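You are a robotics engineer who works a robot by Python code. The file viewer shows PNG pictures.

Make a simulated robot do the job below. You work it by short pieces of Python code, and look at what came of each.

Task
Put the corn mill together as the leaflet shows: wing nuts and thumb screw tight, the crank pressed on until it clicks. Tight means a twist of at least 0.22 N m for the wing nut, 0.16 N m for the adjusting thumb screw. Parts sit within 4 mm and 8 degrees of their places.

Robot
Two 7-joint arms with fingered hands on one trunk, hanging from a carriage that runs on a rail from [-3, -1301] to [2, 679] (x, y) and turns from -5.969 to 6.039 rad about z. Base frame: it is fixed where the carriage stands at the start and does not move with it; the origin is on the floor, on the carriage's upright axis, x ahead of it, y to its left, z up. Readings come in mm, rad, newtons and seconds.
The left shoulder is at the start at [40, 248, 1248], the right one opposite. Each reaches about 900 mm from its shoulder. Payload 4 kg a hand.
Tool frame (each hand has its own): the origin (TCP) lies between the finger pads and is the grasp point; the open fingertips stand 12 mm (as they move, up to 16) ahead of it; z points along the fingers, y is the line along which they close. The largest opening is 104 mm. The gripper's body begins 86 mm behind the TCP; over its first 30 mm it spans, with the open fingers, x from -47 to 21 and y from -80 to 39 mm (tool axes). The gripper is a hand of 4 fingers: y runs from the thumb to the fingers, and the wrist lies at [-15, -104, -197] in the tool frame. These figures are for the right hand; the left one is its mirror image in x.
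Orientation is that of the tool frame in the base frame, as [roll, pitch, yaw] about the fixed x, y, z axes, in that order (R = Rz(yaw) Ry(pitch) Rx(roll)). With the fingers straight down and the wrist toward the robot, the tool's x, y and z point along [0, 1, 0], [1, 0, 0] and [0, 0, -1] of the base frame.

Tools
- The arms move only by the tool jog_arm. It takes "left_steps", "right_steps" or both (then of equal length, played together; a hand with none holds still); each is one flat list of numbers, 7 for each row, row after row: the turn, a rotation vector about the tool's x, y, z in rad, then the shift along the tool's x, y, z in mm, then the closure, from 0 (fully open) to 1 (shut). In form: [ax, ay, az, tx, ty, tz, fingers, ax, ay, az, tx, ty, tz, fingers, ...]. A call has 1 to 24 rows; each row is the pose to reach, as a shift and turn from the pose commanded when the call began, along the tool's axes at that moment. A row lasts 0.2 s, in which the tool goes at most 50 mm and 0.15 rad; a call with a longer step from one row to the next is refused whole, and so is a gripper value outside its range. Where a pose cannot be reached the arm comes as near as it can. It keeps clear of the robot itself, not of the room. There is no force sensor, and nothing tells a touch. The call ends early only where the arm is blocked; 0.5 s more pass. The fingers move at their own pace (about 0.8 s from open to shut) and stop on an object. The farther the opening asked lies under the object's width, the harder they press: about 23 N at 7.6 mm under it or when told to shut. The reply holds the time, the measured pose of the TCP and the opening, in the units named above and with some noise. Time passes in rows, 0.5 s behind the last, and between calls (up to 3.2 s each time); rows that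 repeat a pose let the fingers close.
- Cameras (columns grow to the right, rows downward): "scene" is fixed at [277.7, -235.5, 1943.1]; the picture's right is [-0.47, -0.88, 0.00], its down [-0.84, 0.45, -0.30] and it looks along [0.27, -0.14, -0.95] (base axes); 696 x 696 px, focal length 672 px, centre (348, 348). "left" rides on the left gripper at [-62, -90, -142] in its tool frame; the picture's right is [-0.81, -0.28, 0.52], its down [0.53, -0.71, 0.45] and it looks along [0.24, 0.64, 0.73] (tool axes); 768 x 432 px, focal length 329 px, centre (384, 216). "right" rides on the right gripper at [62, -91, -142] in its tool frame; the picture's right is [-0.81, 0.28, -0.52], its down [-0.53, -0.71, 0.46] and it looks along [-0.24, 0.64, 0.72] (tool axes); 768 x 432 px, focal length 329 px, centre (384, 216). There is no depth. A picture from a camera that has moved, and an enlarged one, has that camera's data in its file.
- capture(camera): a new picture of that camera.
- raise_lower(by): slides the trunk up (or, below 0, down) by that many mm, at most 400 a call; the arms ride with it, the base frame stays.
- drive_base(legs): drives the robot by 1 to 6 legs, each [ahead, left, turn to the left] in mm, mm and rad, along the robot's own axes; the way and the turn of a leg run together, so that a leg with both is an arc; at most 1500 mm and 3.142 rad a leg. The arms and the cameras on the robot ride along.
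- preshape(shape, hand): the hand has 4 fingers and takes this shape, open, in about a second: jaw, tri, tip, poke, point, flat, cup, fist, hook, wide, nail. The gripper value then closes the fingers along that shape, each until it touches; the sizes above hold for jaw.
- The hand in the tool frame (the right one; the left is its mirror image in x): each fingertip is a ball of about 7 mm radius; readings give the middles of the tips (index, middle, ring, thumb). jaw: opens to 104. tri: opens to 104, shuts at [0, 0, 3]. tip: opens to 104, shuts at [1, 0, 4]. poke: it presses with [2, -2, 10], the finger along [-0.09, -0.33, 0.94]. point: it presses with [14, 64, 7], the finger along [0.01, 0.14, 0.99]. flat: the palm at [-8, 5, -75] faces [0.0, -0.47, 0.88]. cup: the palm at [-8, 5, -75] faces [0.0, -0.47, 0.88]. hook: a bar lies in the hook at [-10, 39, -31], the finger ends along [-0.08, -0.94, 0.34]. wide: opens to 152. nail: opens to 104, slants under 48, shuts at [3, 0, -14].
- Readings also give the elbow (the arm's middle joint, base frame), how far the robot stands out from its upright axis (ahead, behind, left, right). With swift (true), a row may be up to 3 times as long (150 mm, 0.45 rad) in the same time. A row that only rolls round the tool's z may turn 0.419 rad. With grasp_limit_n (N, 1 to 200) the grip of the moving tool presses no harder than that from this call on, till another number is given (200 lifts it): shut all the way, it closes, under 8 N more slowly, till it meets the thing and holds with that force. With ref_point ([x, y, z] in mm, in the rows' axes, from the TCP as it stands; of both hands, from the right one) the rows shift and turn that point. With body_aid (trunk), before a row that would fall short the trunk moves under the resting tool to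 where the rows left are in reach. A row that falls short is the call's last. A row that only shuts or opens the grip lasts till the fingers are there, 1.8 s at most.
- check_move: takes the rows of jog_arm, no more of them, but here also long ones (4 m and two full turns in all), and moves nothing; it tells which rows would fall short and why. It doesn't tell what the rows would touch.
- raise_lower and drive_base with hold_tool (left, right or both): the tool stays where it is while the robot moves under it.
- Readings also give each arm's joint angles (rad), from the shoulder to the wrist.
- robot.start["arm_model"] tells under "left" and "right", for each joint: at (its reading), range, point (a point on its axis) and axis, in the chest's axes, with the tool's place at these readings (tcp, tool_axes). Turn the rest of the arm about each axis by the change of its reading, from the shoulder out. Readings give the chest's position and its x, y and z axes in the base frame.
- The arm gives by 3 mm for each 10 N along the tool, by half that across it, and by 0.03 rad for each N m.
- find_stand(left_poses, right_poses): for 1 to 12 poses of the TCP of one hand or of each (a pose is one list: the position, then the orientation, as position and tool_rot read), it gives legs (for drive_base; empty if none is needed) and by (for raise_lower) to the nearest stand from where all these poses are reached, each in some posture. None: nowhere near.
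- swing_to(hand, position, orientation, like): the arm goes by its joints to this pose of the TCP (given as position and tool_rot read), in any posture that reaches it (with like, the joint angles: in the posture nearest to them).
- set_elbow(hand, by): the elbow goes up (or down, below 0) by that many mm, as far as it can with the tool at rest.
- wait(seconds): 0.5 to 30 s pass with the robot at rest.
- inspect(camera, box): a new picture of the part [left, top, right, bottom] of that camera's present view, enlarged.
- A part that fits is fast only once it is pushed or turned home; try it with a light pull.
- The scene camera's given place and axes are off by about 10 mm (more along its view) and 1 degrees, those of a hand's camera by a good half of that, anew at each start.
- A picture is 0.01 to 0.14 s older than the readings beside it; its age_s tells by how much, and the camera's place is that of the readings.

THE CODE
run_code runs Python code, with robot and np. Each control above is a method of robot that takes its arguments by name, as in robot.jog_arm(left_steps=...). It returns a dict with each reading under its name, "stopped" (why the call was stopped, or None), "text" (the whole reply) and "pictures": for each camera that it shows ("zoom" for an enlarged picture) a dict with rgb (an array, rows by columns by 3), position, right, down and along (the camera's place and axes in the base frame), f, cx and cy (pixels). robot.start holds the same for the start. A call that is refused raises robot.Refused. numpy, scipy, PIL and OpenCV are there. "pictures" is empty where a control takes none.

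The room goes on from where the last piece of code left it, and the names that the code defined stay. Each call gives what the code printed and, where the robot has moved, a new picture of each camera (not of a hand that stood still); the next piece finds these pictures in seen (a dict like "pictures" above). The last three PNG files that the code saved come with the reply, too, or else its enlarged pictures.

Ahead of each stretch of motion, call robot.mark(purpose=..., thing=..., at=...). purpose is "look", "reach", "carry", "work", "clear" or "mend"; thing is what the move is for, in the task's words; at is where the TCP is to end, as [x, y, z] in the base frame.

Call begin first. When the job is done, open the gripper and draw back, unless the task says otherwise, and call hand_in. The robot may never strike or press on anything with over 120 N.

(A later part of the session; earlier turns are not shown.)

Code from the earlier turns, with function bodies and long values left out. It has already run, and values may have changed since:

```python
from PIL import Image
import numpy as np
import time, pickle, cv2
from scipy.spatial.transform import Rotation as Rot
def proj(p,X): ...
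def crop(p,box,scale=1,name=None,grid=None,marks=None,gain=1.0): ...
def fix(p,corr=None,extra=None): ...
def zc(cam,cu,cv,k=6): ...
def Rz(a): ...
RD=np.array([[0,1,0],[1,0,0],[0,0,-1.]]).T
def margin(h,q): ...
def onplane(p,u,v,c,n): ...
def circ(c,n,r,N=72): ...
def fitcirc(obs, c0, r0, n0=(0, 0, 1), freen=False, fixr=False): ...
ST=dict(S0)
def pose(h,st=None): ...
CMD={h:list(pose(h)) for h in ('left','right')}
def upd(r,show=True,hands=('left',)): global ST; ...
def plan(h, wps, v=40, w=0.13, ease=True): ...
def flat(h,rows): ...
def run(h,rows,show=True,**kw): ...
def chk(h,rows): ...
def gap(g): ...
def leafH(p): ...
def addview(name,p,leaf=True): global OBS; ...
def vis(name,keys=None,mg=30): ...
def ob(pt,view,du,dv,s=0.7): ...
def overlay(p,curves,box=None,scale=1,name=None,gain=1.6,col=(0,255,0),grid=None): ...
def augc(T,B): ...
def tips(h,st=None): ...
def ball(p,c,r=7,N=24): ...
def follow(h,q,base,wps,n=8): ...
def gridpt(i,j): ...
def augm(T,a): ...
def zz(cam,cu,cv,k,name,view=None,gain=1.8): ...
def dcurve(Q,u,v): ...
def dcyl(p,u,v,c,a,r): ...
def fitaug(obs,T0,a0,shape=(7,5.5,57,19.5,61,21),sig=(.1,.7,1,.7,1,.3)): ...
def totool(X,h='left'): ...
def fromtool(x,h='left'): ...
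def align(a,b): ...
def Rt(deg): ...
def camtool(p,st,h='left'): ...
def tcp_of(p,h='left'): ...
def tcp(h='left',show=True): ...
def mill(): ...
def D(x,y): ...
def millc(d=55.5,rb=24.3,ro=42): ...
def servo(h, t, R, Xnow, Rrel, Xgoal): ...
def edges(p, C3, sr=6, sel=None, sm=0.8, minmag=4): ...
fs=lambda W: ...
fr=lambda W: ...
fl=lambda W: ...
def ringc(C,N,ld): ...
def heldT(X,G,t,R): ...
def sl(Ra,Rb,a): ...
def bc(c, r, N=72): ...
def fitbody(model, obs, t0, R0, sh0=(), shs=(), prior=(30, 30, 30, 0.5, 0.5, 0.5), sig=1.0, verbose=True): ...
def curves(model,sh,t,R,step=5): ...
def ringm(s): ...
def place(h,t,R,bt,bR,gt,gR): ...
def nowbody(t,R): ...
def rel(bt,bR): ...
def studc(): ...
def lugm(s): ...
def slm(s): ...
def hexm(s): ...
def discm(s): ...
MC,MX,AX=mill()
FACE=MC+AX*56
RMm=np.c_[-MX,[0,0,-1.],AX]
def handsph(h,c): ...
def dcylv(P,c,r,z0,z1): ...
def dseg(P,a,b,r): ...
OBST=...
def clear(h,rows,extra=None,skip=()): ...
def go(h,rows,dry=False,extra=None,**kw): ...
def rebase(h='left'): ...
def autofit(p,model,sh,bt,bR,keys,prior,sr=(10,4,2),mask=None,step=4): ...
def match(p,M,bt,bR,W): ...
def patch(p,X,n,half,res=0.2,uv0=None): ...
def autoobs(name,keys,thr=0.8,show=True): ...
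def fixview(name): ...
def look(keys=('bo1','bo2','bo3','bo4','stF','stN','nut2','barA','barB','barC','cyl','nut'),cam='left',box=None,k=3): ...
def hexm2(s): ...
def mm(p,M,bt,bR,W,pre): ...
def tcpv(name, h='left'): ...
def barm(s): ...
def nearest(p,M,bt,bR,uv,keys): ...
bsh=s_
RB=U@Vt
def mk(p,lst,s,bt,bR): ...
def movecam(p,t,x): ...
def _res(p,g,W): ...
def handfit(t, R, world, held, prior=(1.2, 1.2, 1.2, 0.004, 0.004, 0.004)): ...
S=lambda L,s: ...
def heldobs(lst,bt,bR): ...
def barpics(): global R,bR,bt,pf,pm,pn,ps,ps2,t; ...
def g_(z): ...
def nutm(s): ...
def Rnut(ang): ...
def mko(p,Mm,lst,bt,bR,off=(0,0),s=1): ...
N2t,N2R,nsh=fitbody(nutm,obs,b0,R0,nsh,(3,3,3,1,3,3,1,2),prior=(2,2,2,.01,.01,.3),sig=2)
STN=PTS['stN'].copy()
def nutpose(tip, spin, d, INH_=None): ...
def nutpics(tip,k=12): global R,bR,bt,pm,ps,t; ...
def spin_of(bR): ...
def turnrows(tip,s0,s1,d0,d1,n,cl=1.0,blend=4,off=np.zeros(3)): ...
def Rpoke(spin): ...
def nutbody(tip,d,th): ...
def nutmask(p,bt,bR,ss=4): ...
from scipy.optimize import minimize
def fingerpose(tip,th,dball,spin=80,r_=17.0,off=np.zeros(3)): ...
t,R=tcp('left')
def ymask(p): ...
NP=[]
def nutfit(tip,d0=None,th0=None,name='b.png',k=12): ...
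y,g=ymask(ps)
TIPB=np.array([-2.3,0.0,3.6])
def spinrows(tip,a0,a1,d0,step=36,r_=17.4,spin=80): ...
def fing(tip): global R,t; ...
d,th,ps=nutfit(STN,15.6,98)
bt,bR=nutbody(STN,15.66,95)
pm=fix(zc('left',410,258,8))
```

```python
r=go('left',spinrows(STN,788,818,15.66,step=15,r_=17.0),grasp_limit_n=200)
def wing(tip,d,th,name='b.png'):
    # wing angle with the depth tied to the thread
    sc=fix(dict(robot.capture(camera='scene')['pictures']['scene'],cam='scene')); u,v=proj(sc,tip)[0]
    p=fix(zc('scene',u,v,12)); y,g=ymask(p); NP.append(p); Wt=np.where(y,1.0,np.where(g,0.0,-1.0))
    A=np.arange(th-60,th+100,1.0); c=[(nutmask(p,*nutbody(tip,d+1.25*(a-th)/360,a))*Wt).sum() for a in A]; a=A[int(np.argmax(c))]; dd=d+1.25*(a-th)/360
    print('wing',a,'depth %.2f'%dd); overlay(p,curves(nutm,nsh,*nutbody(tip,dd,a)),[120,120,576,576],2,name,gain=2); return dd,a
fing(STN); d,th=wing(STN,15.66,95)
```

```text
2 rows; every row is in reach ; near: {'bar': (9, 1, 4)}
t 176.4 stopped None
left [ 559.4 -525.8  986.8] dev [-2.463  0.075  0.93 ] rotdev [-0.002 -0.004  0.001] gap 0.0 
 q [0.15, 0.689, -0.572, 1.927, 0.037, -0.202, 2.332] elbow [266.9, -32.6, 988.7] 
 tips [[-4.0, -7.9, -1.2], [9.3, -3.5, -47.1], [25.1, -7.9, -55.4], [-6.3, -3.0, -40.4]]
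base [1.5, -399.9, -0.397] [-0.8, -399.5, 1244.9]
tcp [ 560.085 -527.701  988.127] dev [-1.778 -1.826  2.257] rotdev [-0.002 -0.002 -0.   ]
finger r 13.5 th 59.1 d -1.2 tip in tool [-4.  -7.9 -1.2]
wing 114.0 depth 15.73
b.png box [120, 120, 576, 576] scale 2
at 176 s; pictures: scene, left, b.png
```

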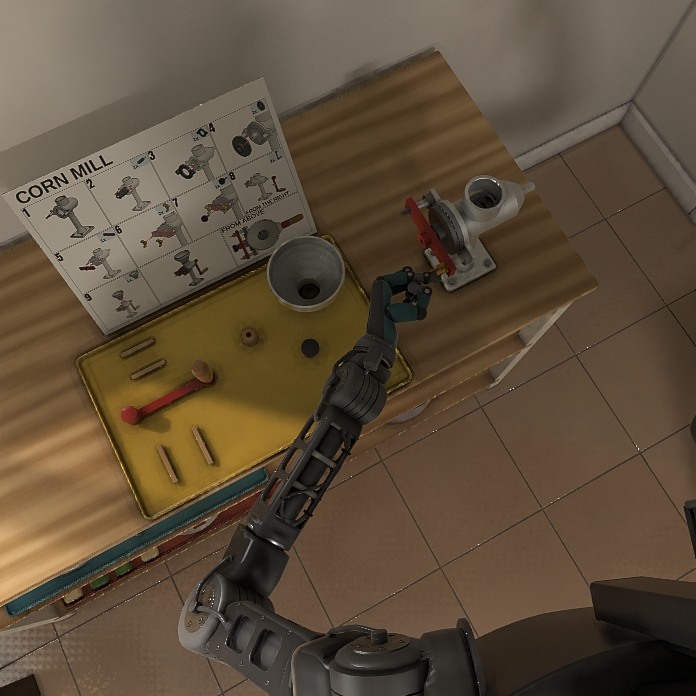

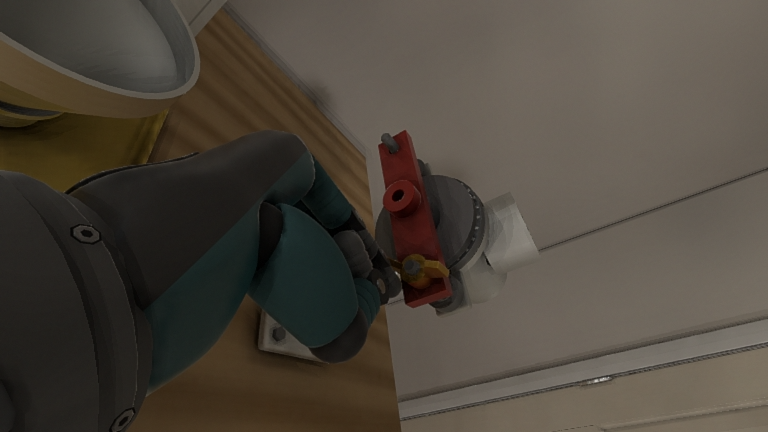

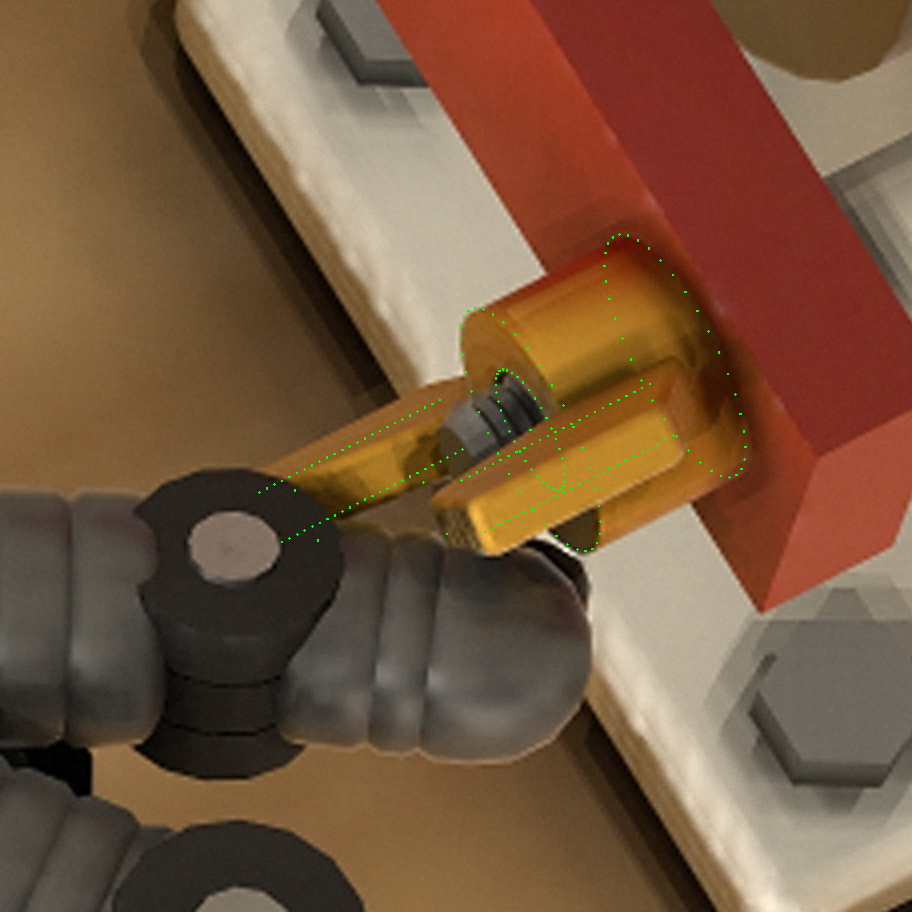

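```python
r=go('left',spinrows(STN,818,853,16.5,step=12,r_=19.0))
fing(STN); d,th=wing(STN,15.74,117)
```

```text
3 rows; every row is in reach ; near: {'studF': (27, 3, 4), 'studN': (34, 3, 0), 'bar': (7, 3, 4)}
t 177.6 stopped None
left [ 572.3 -527.7  987.3] dev [-0.152 -0.937 -1.509] rotdev [-0.    -0.002  0.002] gap 0.0 
 q [0.188, 0.698, -0.59, 1.897, 0.061, -0.195, 2.332] elbow [276.1, -34.6, 998.2] 
 tips [[-3.3, -1.8, 2.6], [9.3, -3.5, -47.1], [25.1, -7.9, -55.4], [-6.3, -3.0, -40.4]]
base [1.5, -400.0, -0.397] [-0.4, -399.6, 1244.8]
tcp [ 570.943 -526.149  987.202] dev [-1.51   0.614 -1.607] rotdev [-0.001  0.001  0.001]
finger r 17.3 th 124.7 d 1.0 tip in tool [-3.3 -1.8  2.6]
wing 155.0 depth 15.87
b.png box [120, 120, 576, 576] scale 2
at 178 s; pictures: scene, left, b.png
```

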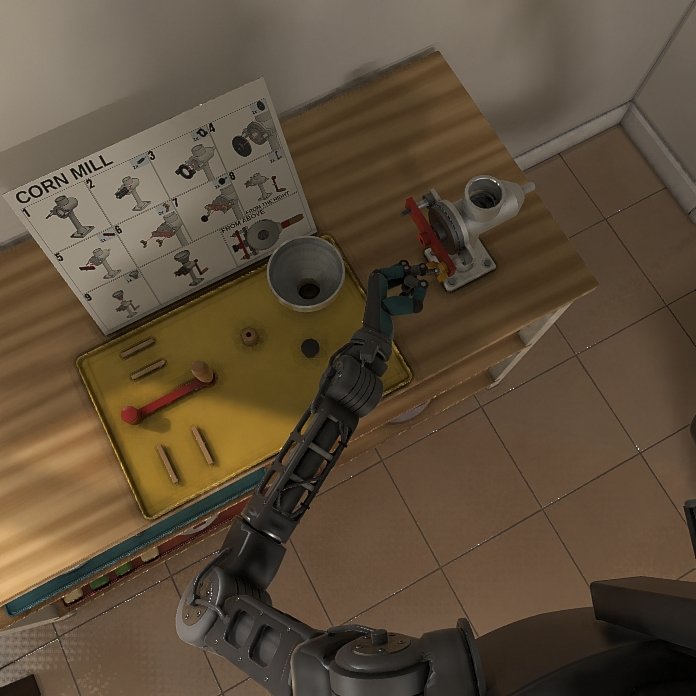

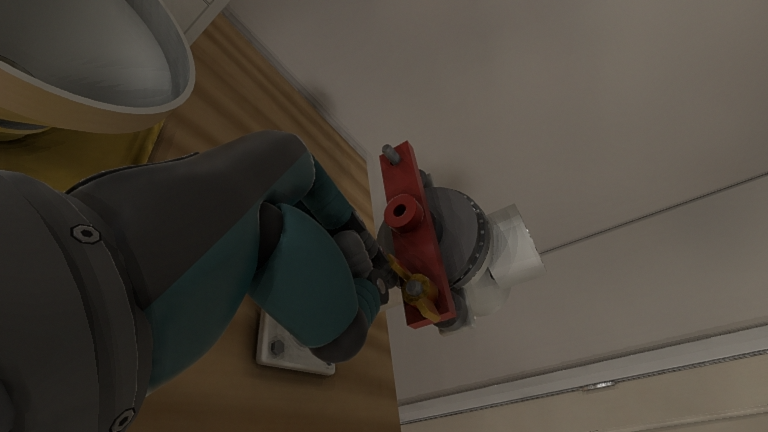

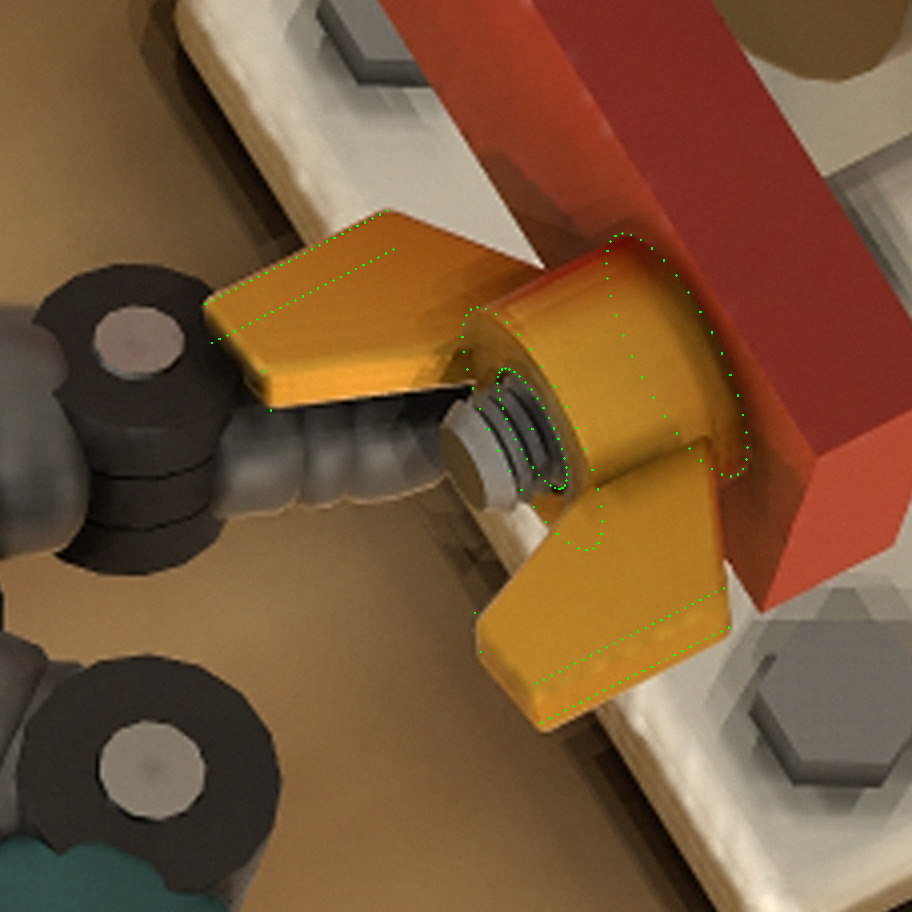

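```python
r=go('left',spinrows(STN,853,898,16.6,step=15,r_=18.0))
fing(STN); d,th=wing(STN,15.88,157)
```

```text
3 rows; every row is in reach ; near: {'studF': (17, 3, 4), 'studN': (29, 2, 0), 'bar': (0, 3, 4)}
t 178.8 stopped None
left [ 574.5 -528.1 1000.4] dev [-2.983 -1.187 -1.677] rotdev [0.001 0.001 0.   ] gap 0.0 
 q [0.218, 0.716, -0.597, 1.911, 0.089, -0.22, 2.335] elbow [281.1, -29.9, 999.3] 
 tips [[-2.0, 1.7, 4.0], [9.3, -3.5, -47.1], [25.1, -7.9, -55.4], [-6.3, -3.0, -40.4]]
base [1.5, -399.9, -0.397] [-1.1, -399.5, 1244.8]
tcp [ 575.737 -527.85  1001.322] dev [-1.746 -0.937 -0.754] rotdev [-0.002 -0.002  0.003]
finger r 18.0 th 173.7 d 4.1 tip in tool [-2.   1.7  4. ]
wing 197.0 depth 16.02
b.png box [120, 120, 576, 576] scale 2
at 179 s; pictures: scene, left, b.png
```

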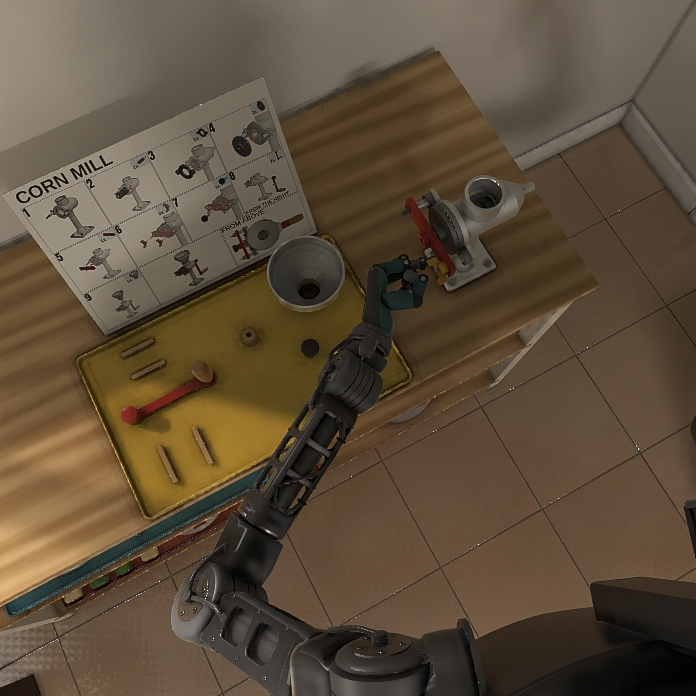

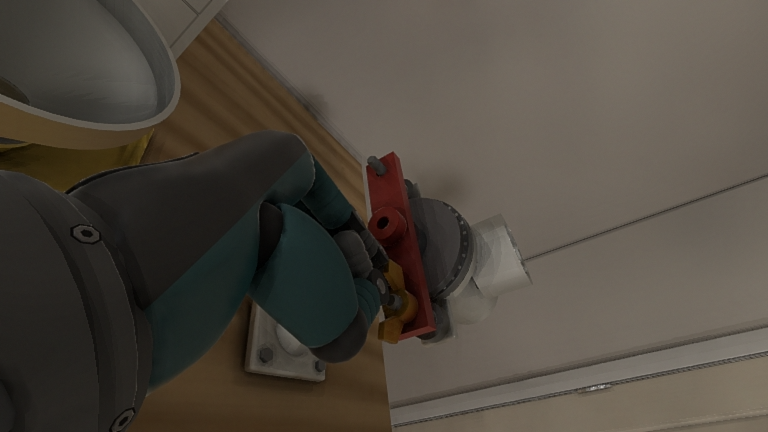

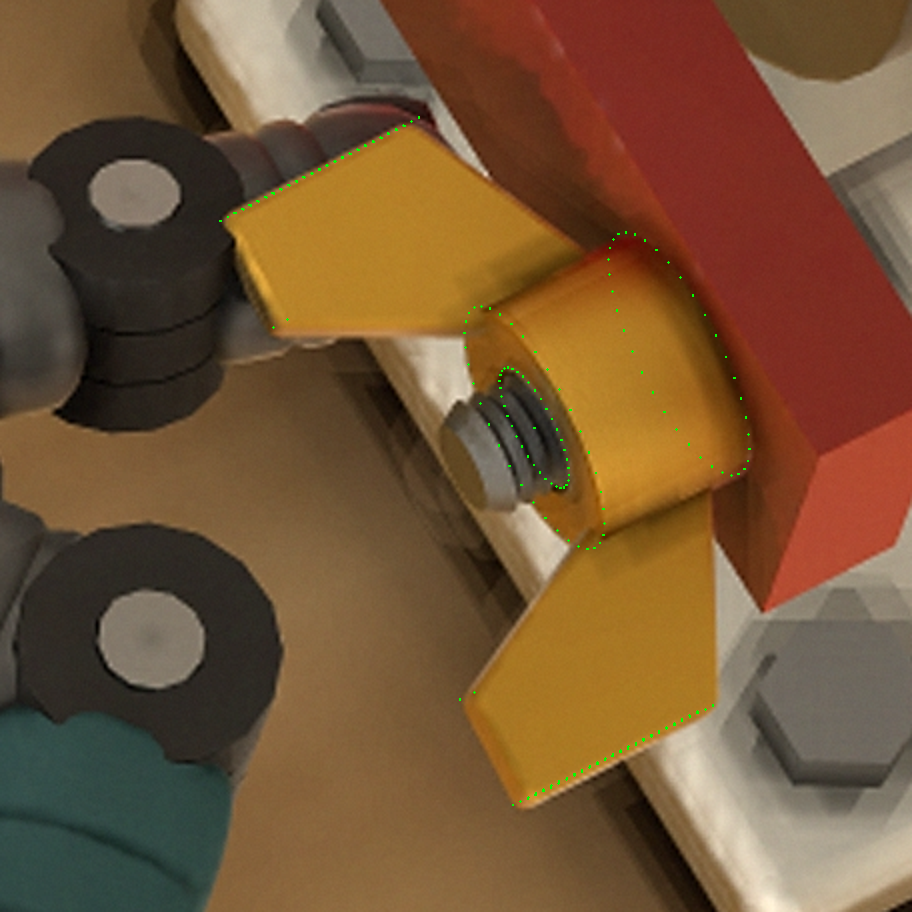

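```python
r=go('left',spinrows(STN,898,943,16.0,step=15,r_=18.0))
fing(STN); d,th=wing(STN,16.03,200)
```

```text
3 rows; every row is in reach ; near: {'studF': (17, 1, 4), 'studN': (31, 1, 0), 'bar': (0, 2, 4)}
t 180.0 stopped None
left [ 573.9 -526.8 1019.3] dev [ 1.24  -0.502  4.319] rotdev [-0.003 -0.005  0.002] gap 0.0 
 q [0.246, 0.752, -0.616, 1.953, 0.044, -0.255, 2.419] elbow [290.1, -27.4, 1009.1] 
 tips [[-0.8, 8.1, 5.4], [9.3, -3.5, -47.1], [25.1, -7.9, -55.4], [-6.3, -3.0, -40.4]]
base [1.5, -399.9, -0.397] [0.2, -400.8, 1244.1]
tcp [ 575.481 -528.524 1019.195] dev [ 2.821 -2.226  4.215] rotdev [-0.003 -0.005  0.002]
finger r 27.4 th -150.1 d 6.2 tip in tool [-0.8  8.1  5.4]
wing 203.0 depth 16.04
b.png box [120, 120, 576, 576] scale 2
at 180 s; pictures: scene, left, b.png
```

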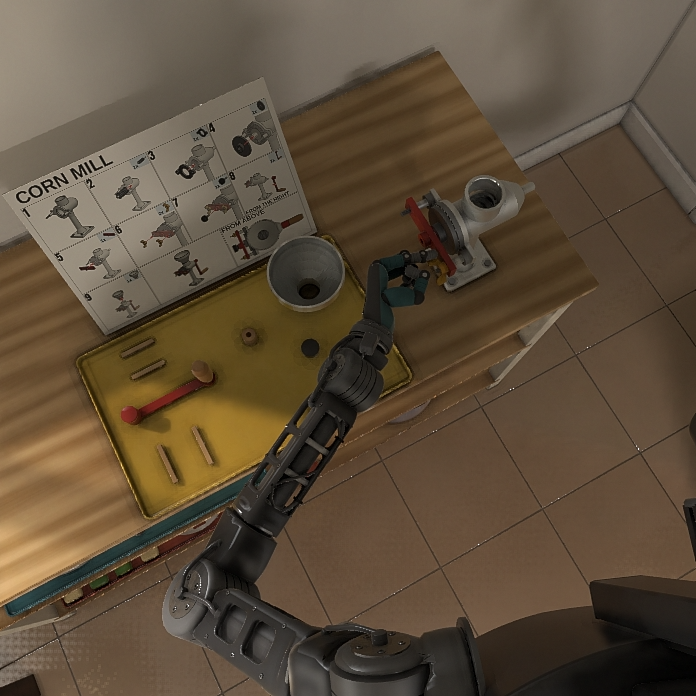

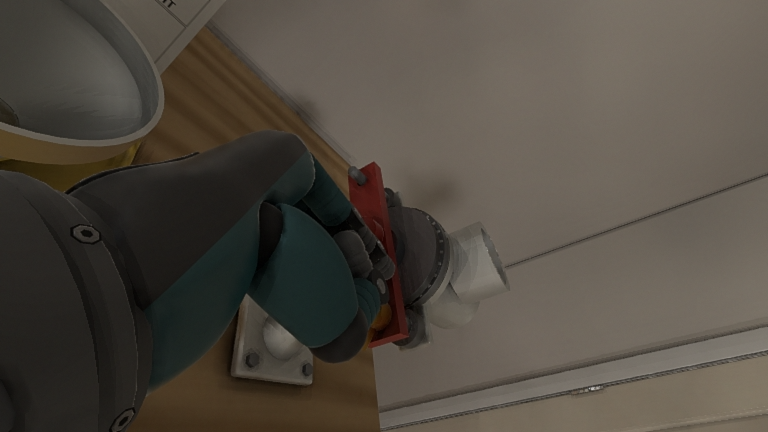

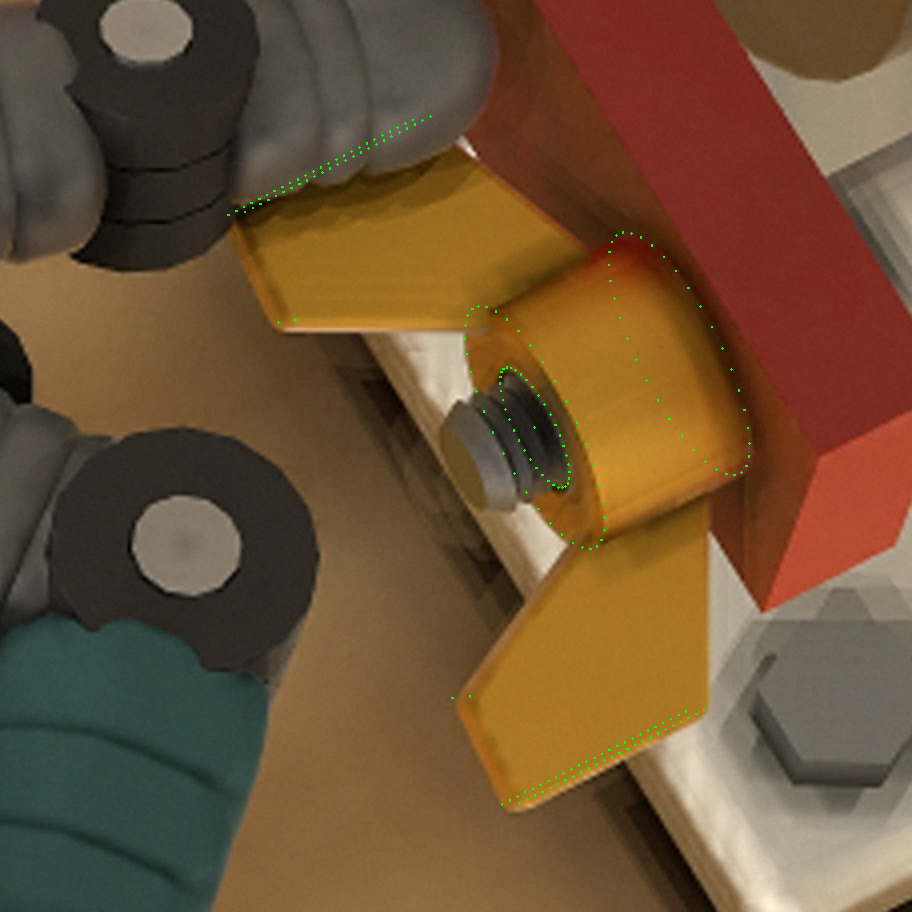

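```python
def wingpose(tip,th,r_,s,dball,spin):
    # ball centre r_ out along the wing at angle th, s mm ahead of the wing's plane
    a=np.radians(th); Rt_=RMm@Rz(np.radians(spin)); c=tip+RMm@np.array([r_*np.cos(a)-s*np.sin(a),r_*np.sin(a)+s*np.cos(a),dball])
    return c-Rt_@TIPB,Rt_
p0,Rc=CMD['left']; out=RMm@np.array([np.cos(np.radians(215)),np.sin(np.radians(215)),0])
pa,Ra=wingpose(STN,24,15.5,-14,-18,114)
robot.mark(purpose='work',thing='wing nut',at=[round(float(v),1) for v in wingpose(STN,24,15.5,-8,3,114)[0]])
rows=[(p0+out*8-AX*2,Rc,0.),(p0+out*9-AX*16,Rc,0.)]
C0=CMD['left']; CMD['left']=list(rows[-1][:2]); rows+=plan('left',[(pa,Ra,0.)],v=20,w=0.14,ease=False); CMD['left']=C0
rows+=[wingpose(STN,24,15.5,s,db,114)+(0.,) for s,db in((-14,-6),(-13,3))]
r=go('left',rows)
fing(STN); d,th=wing(STN,16.04,204); tA=t.copy()
```

```text
9 rows; every row is in reach ; near: {'studF': (18, 1, 4), 'studN': (32, 9, 5), 'bar': (2, 1, 5)}
t 182.4 stopped None
left [ 540.8 -529.  1007.8] dev [-0.581 -1.949 -0.64 ] rotdev [ 0.003 -0.005 -0.002] gap 0.0 
 q [-0.005, 0.436, -0.358, 1.847, -0.351, 0.202, 2.007] elbow [203.7, -77.7, 945.9] 
 tips [[-1.8, 0.7, 3.2], [9.3, -3.5, -47.1], [25.1, -7.9, -55.4], [-6.3, -3.0, -40.4]]
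base [1.5, -399.9, -0.397] [-1.3, -400.8, 1244.8]
tcp [ 542.798 -528.547 1008.509] dev [ 1.417 -1.496  0.068] rotdev [ 0.003 -0.001  0.   ]
finger r 18.0 th -17.6 d 4.1 tip in tool [-1.8  0.7  3.2]
wing 198.0 depth 16.02
b.png box [120, 120, 576, 576] scale 2
at 182 s; pictures: scene, left, b.png
```

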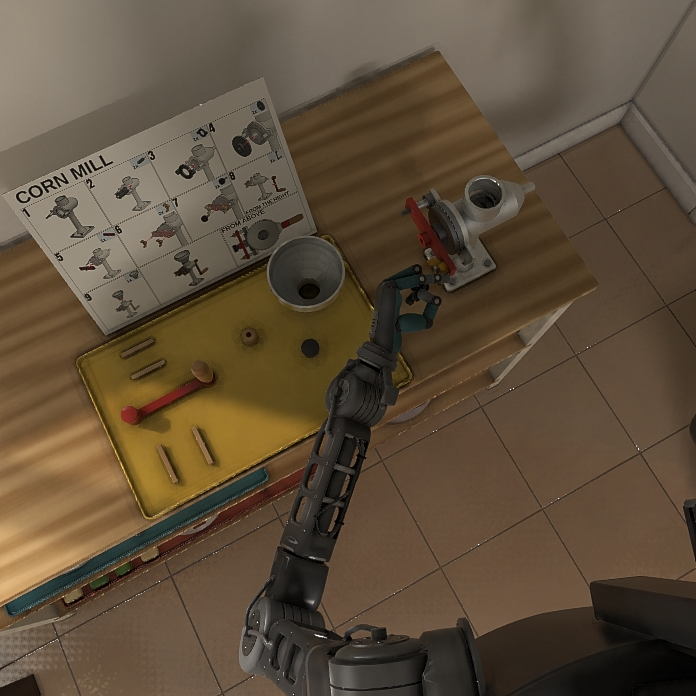

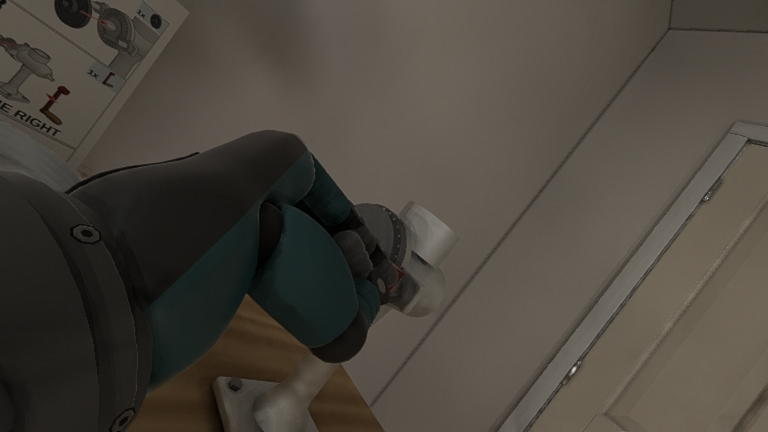

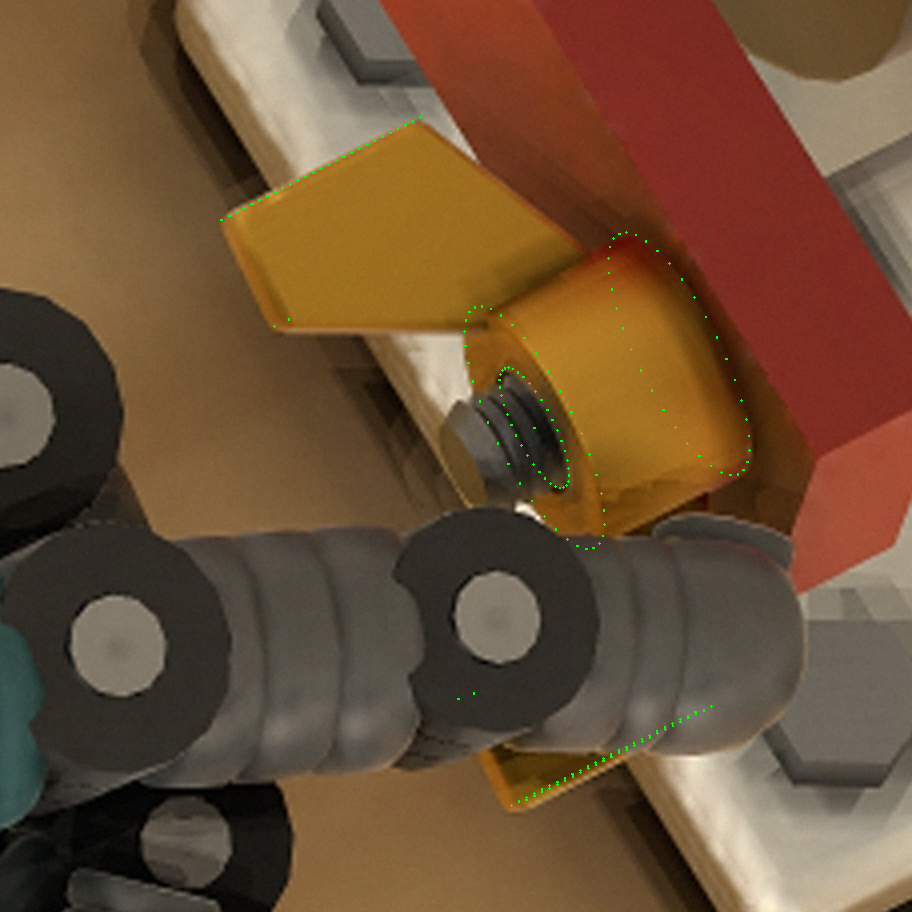

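```python
rows=[wingpose(STN,24,17,s,2.5,114)+(0.,) for s in(-7,-2,1,3)]
r=go('left',rows)
fing(STN); d,th=wing(STN,16.04,204)
nn=RMm@np.array([np.cos(np.radians(114)),np.sin(np.radians(114)),0]); print('arm gives along push',(t-CMD['left'][0])@nn,(pose('left')[0]-CMD['left'][0])@nn,'moved',(t-tA)@nn)
pm=zz('left',400,280,4,'a.png',gain=2)
```

```text
4 rows; every row is in reach ; near: {'studN': (30, 1, 5), 'bar': (0, 4, 5)}
t 183.7 stopped None
left [ 542.9 -527.9 1001.8] dev [-3.62  -1.334  8.586] rotdev [-0.013 -0.013 -0.008] gap 0.0 
 q [0.002, 0.415, -0.351, 1.803, -0.346, 0.255, 1.993] elbow [204.1, -86.5, 943.4] 
 tips [[-3.0, -0.5, 2.7], [9.3, -3.5, -47.1], [25.1, -7.9, -55.4], [-6.3, -3.0, -40.4]]
base [1.5, -399.9, -0.397] [-1.2, -401.1, 1244.9]
tcp [ 545.305 -529.614 1000.328] dev [-1.215 -3.048  7.114] rotdev [-0.011 -0.011 -0.007]
finger r 16.4 th 7.3 d 4.6 tip in tool [-3.  -0.5  2.7]
wing 209.0 depth 16.06
b.png box [120, 120, 576, 576] scale 2
arm gives along push -6.989635372137698 -9.314816877639279 moved 8.494757859064844
at 184 s; pictures: scene, left, b.png, a.png
```

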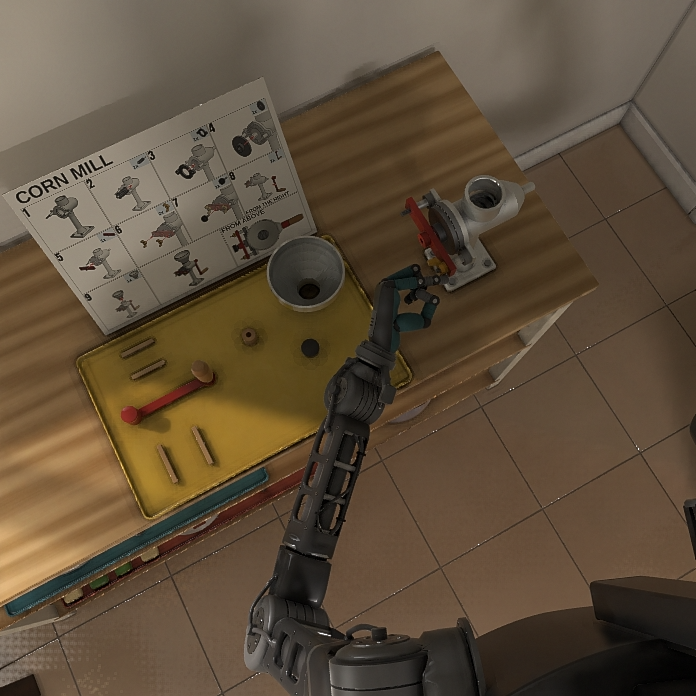

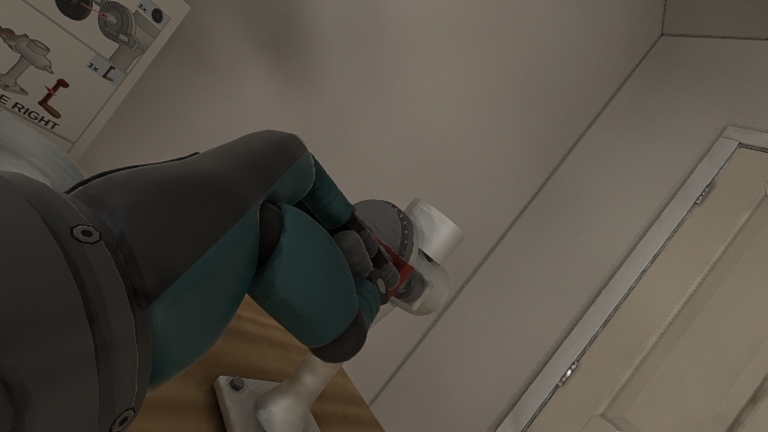

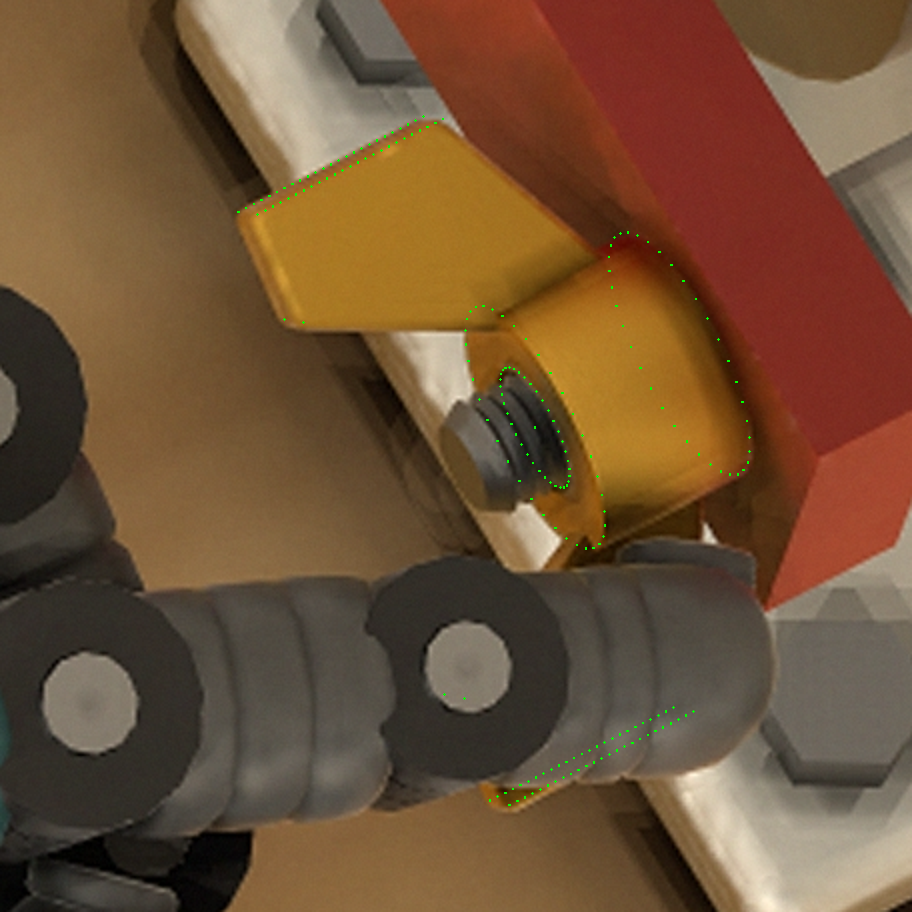

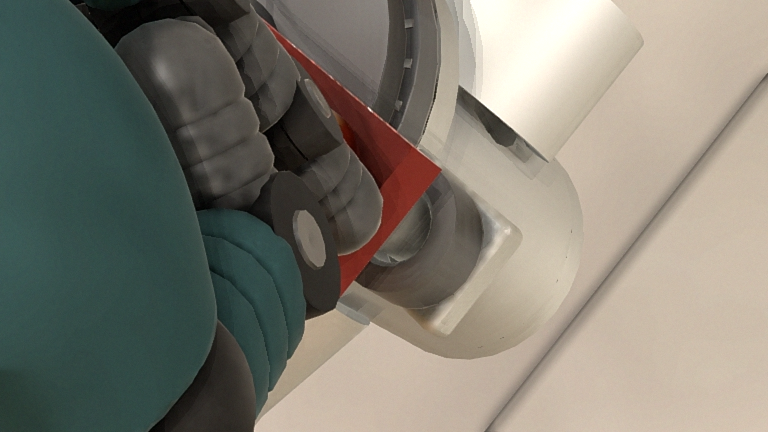

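```python
OBST['nutN']=lambda P:dseg(P,STN-AX*6,STN+AX*16,22)
Rn2=Rz(np.radians(-107.1))@RD
cN2=N2t+[0,0,5.6]      # ball seated in the bore
Pd=cN2-Rn2@TIPB
p0,Rc=CMD['left']
pre=[wingpose(STN,24,17,s,db,114)+(0.,) for s,db in((-6,2.5),(-13,0),(-14,-20))]
C0=CMD['left']; CMD['left']=list(pre[-1][:2])
wps=[((548,-480,990),sl(Rc,Rn2,0.25),0.),((570,-462,920),sl(Rc,Rn2,0.8),0.),(Pd+[0,0,45],Rn2,0.),(Pd+[0,0,22],Rn2,0.)]
rows=plan('left',wps,v=40,w=0.135); CMD['left']=C0
print(np.degrees(Rot.from_matrix(Rn2@Rc.T).as_rotvec()))
chkrows=[(a,b,0.95) for a,b,c in rows]
print(len(rows),chk('left',pre+rows),clear('left',chkrows),clear('left',[(Pd,Rn2,.95),(Pd+[0,-30,0],Rn2,.95),(Pd+[0,-30,30],Rn2,0.),(Pd+[0,-30,-8],Rn2,.75)]))
```

```text
[ 72.292 -64.26  -64.048]
16 every row is in reach
left fingertips at the last pose, as now bent (base frame): [[579.0, -459.0, 858.0], [591.0, -461.0, 908.0], [608.0, -462.0, 916.0], [577.0, -457.0, 902.0]] {'hopper': (17, 16, 3), 'table': (26, 16, 0), 'studN': (12, 1, 5), 'bar': (26, 1, 5), 'nutN': (-10, 1, 5)} {'hopper': (6, 1, 12), 'table': (-4, 4, 0), 'studN': (18, 3, 11), 'bar': (18, 3, 11), 'nutN': (-2, 3, 11)}
at 184 s; pictures: scene
```

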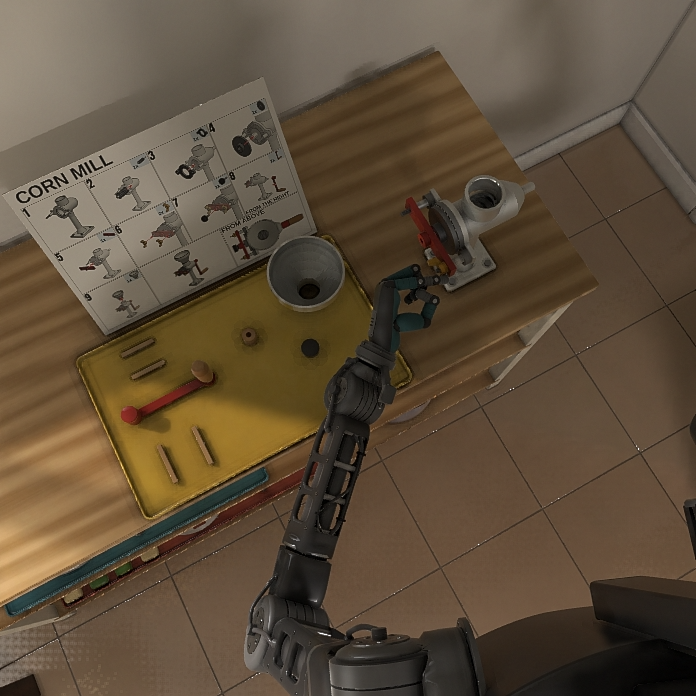

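```python
OBST['nutN']=lambda P:dseg(P,STN+AX*12,STN+AX*16,22)
Rd2=Rz(np.radians(-85))@RD; Pd=cN2-Rd2@TIPB
robot.mark(purpose='clear',thing='wing nut',at=[round(float(v),1) for v in pre[-1][0]])
r=go('left',pre)
robot.mark(purpose='reach',thing='wing nut',at=[round(float(v),1) for v in Pd])
wps=[((548,-478,990),sl(Rc,Rd2,0.25),0.),((570,-460,920),sl(Rc,Rd2,0.8),0.),(Pd+[0,0,45],Rd2,0.),(Pd+[0,0,20],Rd2,0.)]
rows=plan('left',wps,v=40,w=0.135)
print(clear('left',[(a,b,0.95) for a,b,c in rows]+[(Pd,Rd2,.95)]))
r=go('left',rows)
t,R=tcp('left'); fb=t+R@np.array(ST['left_fingertips'][0]); print('ball',fb,fb-cN2)
pm=fix(zc('left',400,290,4)); overlay(pm,curves(nutm,nsh,N2t,N2R)+[ball(pm,fb,7)],[0,0,768,432],1.5,'a.png',gain=2)
d,th=wing(STN,16.06,209)
```

```text
3 rows; every row is in reach ; near: {'studN': (30, 1, 5), 'bar': (3, 1, 5), 'nutN': (14, 1, 5)}
t 184.8 stopped None
left [ 540.1 -507.  1009.8] dev [ 0.429 -2.954  1.056] rotdev [ 0.003 -0.003  0.   ] gap 0.0 
 q [-0.044, 0.482, -0.323, 1.876, -0.318, 0.223, 2.011] elbow [201.3, -62.4, 950.0] 
 tips [[-3.0, 1.2, 3.4], [9.3, -3.5, -47.1], [25.1, -7.9, -55.4], [-6.3, -3.0, -40.4]]
base [1.5, -399.9, -0.397] [-1.2, -401.2, 1244.8]
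{'hopper': (13, 16, 12), 'table': (4, 16, 0), 'studN': (13, 1, 5), 'bar': (27, 1, 5), 'nutN': (8, 1, 5)}
15 rows; every row is in reach ; near: {'hopper': (28, 15, 12), 'table': (24, 15, 0), 'studN': (18, 7, 4), 'bar': (19, 7, 4), 'nutN': (9, 7, 4)}
t 188.3 stopped None
left [ 581.8 -459.9  859.6] dev [ 0.03  -0.756  0.162] rotdev [ 0.001  0.001 -0.006] gap 0.0 
 q [1.143, 0.859, -1.485, 1.574, -1.538, 0.747, 2.615] elbow [412.4, -59.6, 1147.7] 
 tips [[-3.0, 1.2, 3.4], [9.3, -3.5, -47.1], [25.1, -7.9, -55.4], [-6.3, -3.0, -40.4]]
base [1.5, -399.9, -0.397] [-0.7, -400.4, 1243.4]
tcp [ 581.021 -459.869  860.646] dev [-0.748 -0.725  1.208] rotdev [ 0.001  0.003 -0.006]
ball [ 578.118 -461.307  857.254] [-1.36  -1.963 21.416]
a.png box [0, 0, 768, 432] scale 1.5
wing 209.0 depth 16.06
b.png box [120, 120, 576, 576] scale 2
at 188 s; pictures: scene, left, a.png, b.png
```

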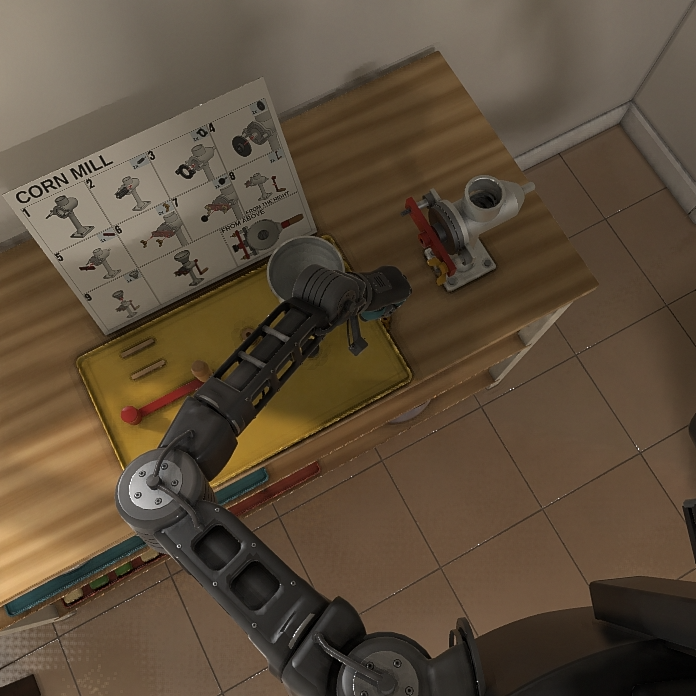

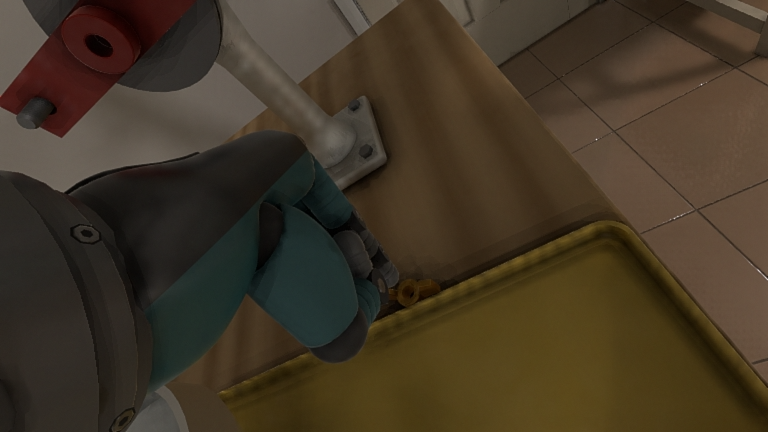

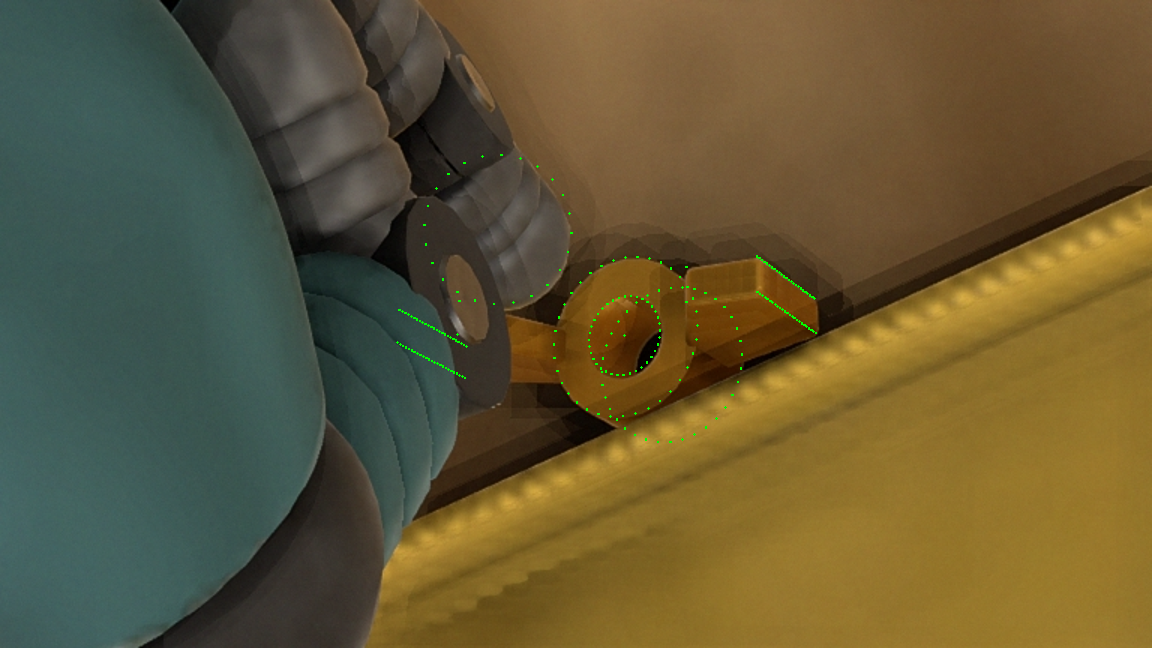

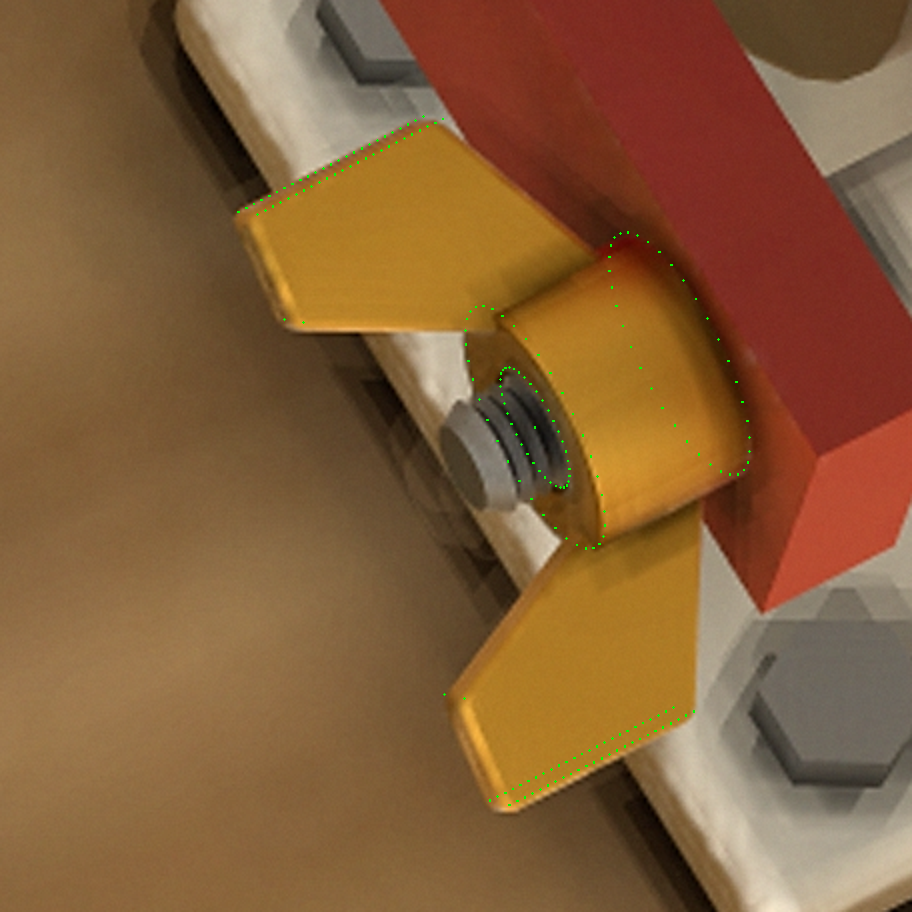

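```python
Pc=Pd+[1.0,1.5,-2.0]
robot.mark(purpose='work',thing='wing nut',at=[round(float(v),1) for v in Pc+[-4,-30,0]])
rows=[(Pc+[0,0,z],Rd2,0.) for z in(11,4,0)]+[(Pc+np.array([-4,-30,0])*a,Rd2,0.) for a in(0.13,0.33)]
r=go('left',rows)
t,R=tcp('left'); fb=t+R@np.array(ST['left_fingertips'][0]); print('ball',fb,fb-cN2)
pm=fix(zc('left',395,275,4)); overlay(pm,curves(nutm,nsh,N2t+[-1.3,-10,0],N2R)+[ball(pm,fb,7)],[0,0,768,432],1.5,'a.png',gain=2)
```

```text
5 rows; every row is in reach ; near: {'hopper': (10, 3, 12), 'table': (2, 3, 0)}
t 189.8 stopped None
left [ 582.8 -468.7  840.2] dev [ 1.35  -1.156  2.762] rotdev [-0.002  0.002 -0.003] gap 0.0 
 q [1.115, 0.815, -1.491, 1.522, -1.543, 0.717, 2.595] elbow [417.9, -69.2, 1137.8] 
 tips [[-1.8, 0.1, 2.4], [9.3, -3.5, -47.1], [25.1, -7.9, -55.4], [-6.3, -3.0, -40.4]]
base [1.5, -399.9, -0.397] [-0.6, -400.4, 1243.3]
tcp [ 582.757 -470.382  840.194] dev [ 1.307 -2.838  2.756] rotdev [-0.002  0.    -0.004]
ball [ 580.971 -470.636  837.795] [  1.492 -11.292   1.957]
a.png box [0, 0, 768, 432] scale 1.5
at 190 s; pictures: scene, left, a.png
```

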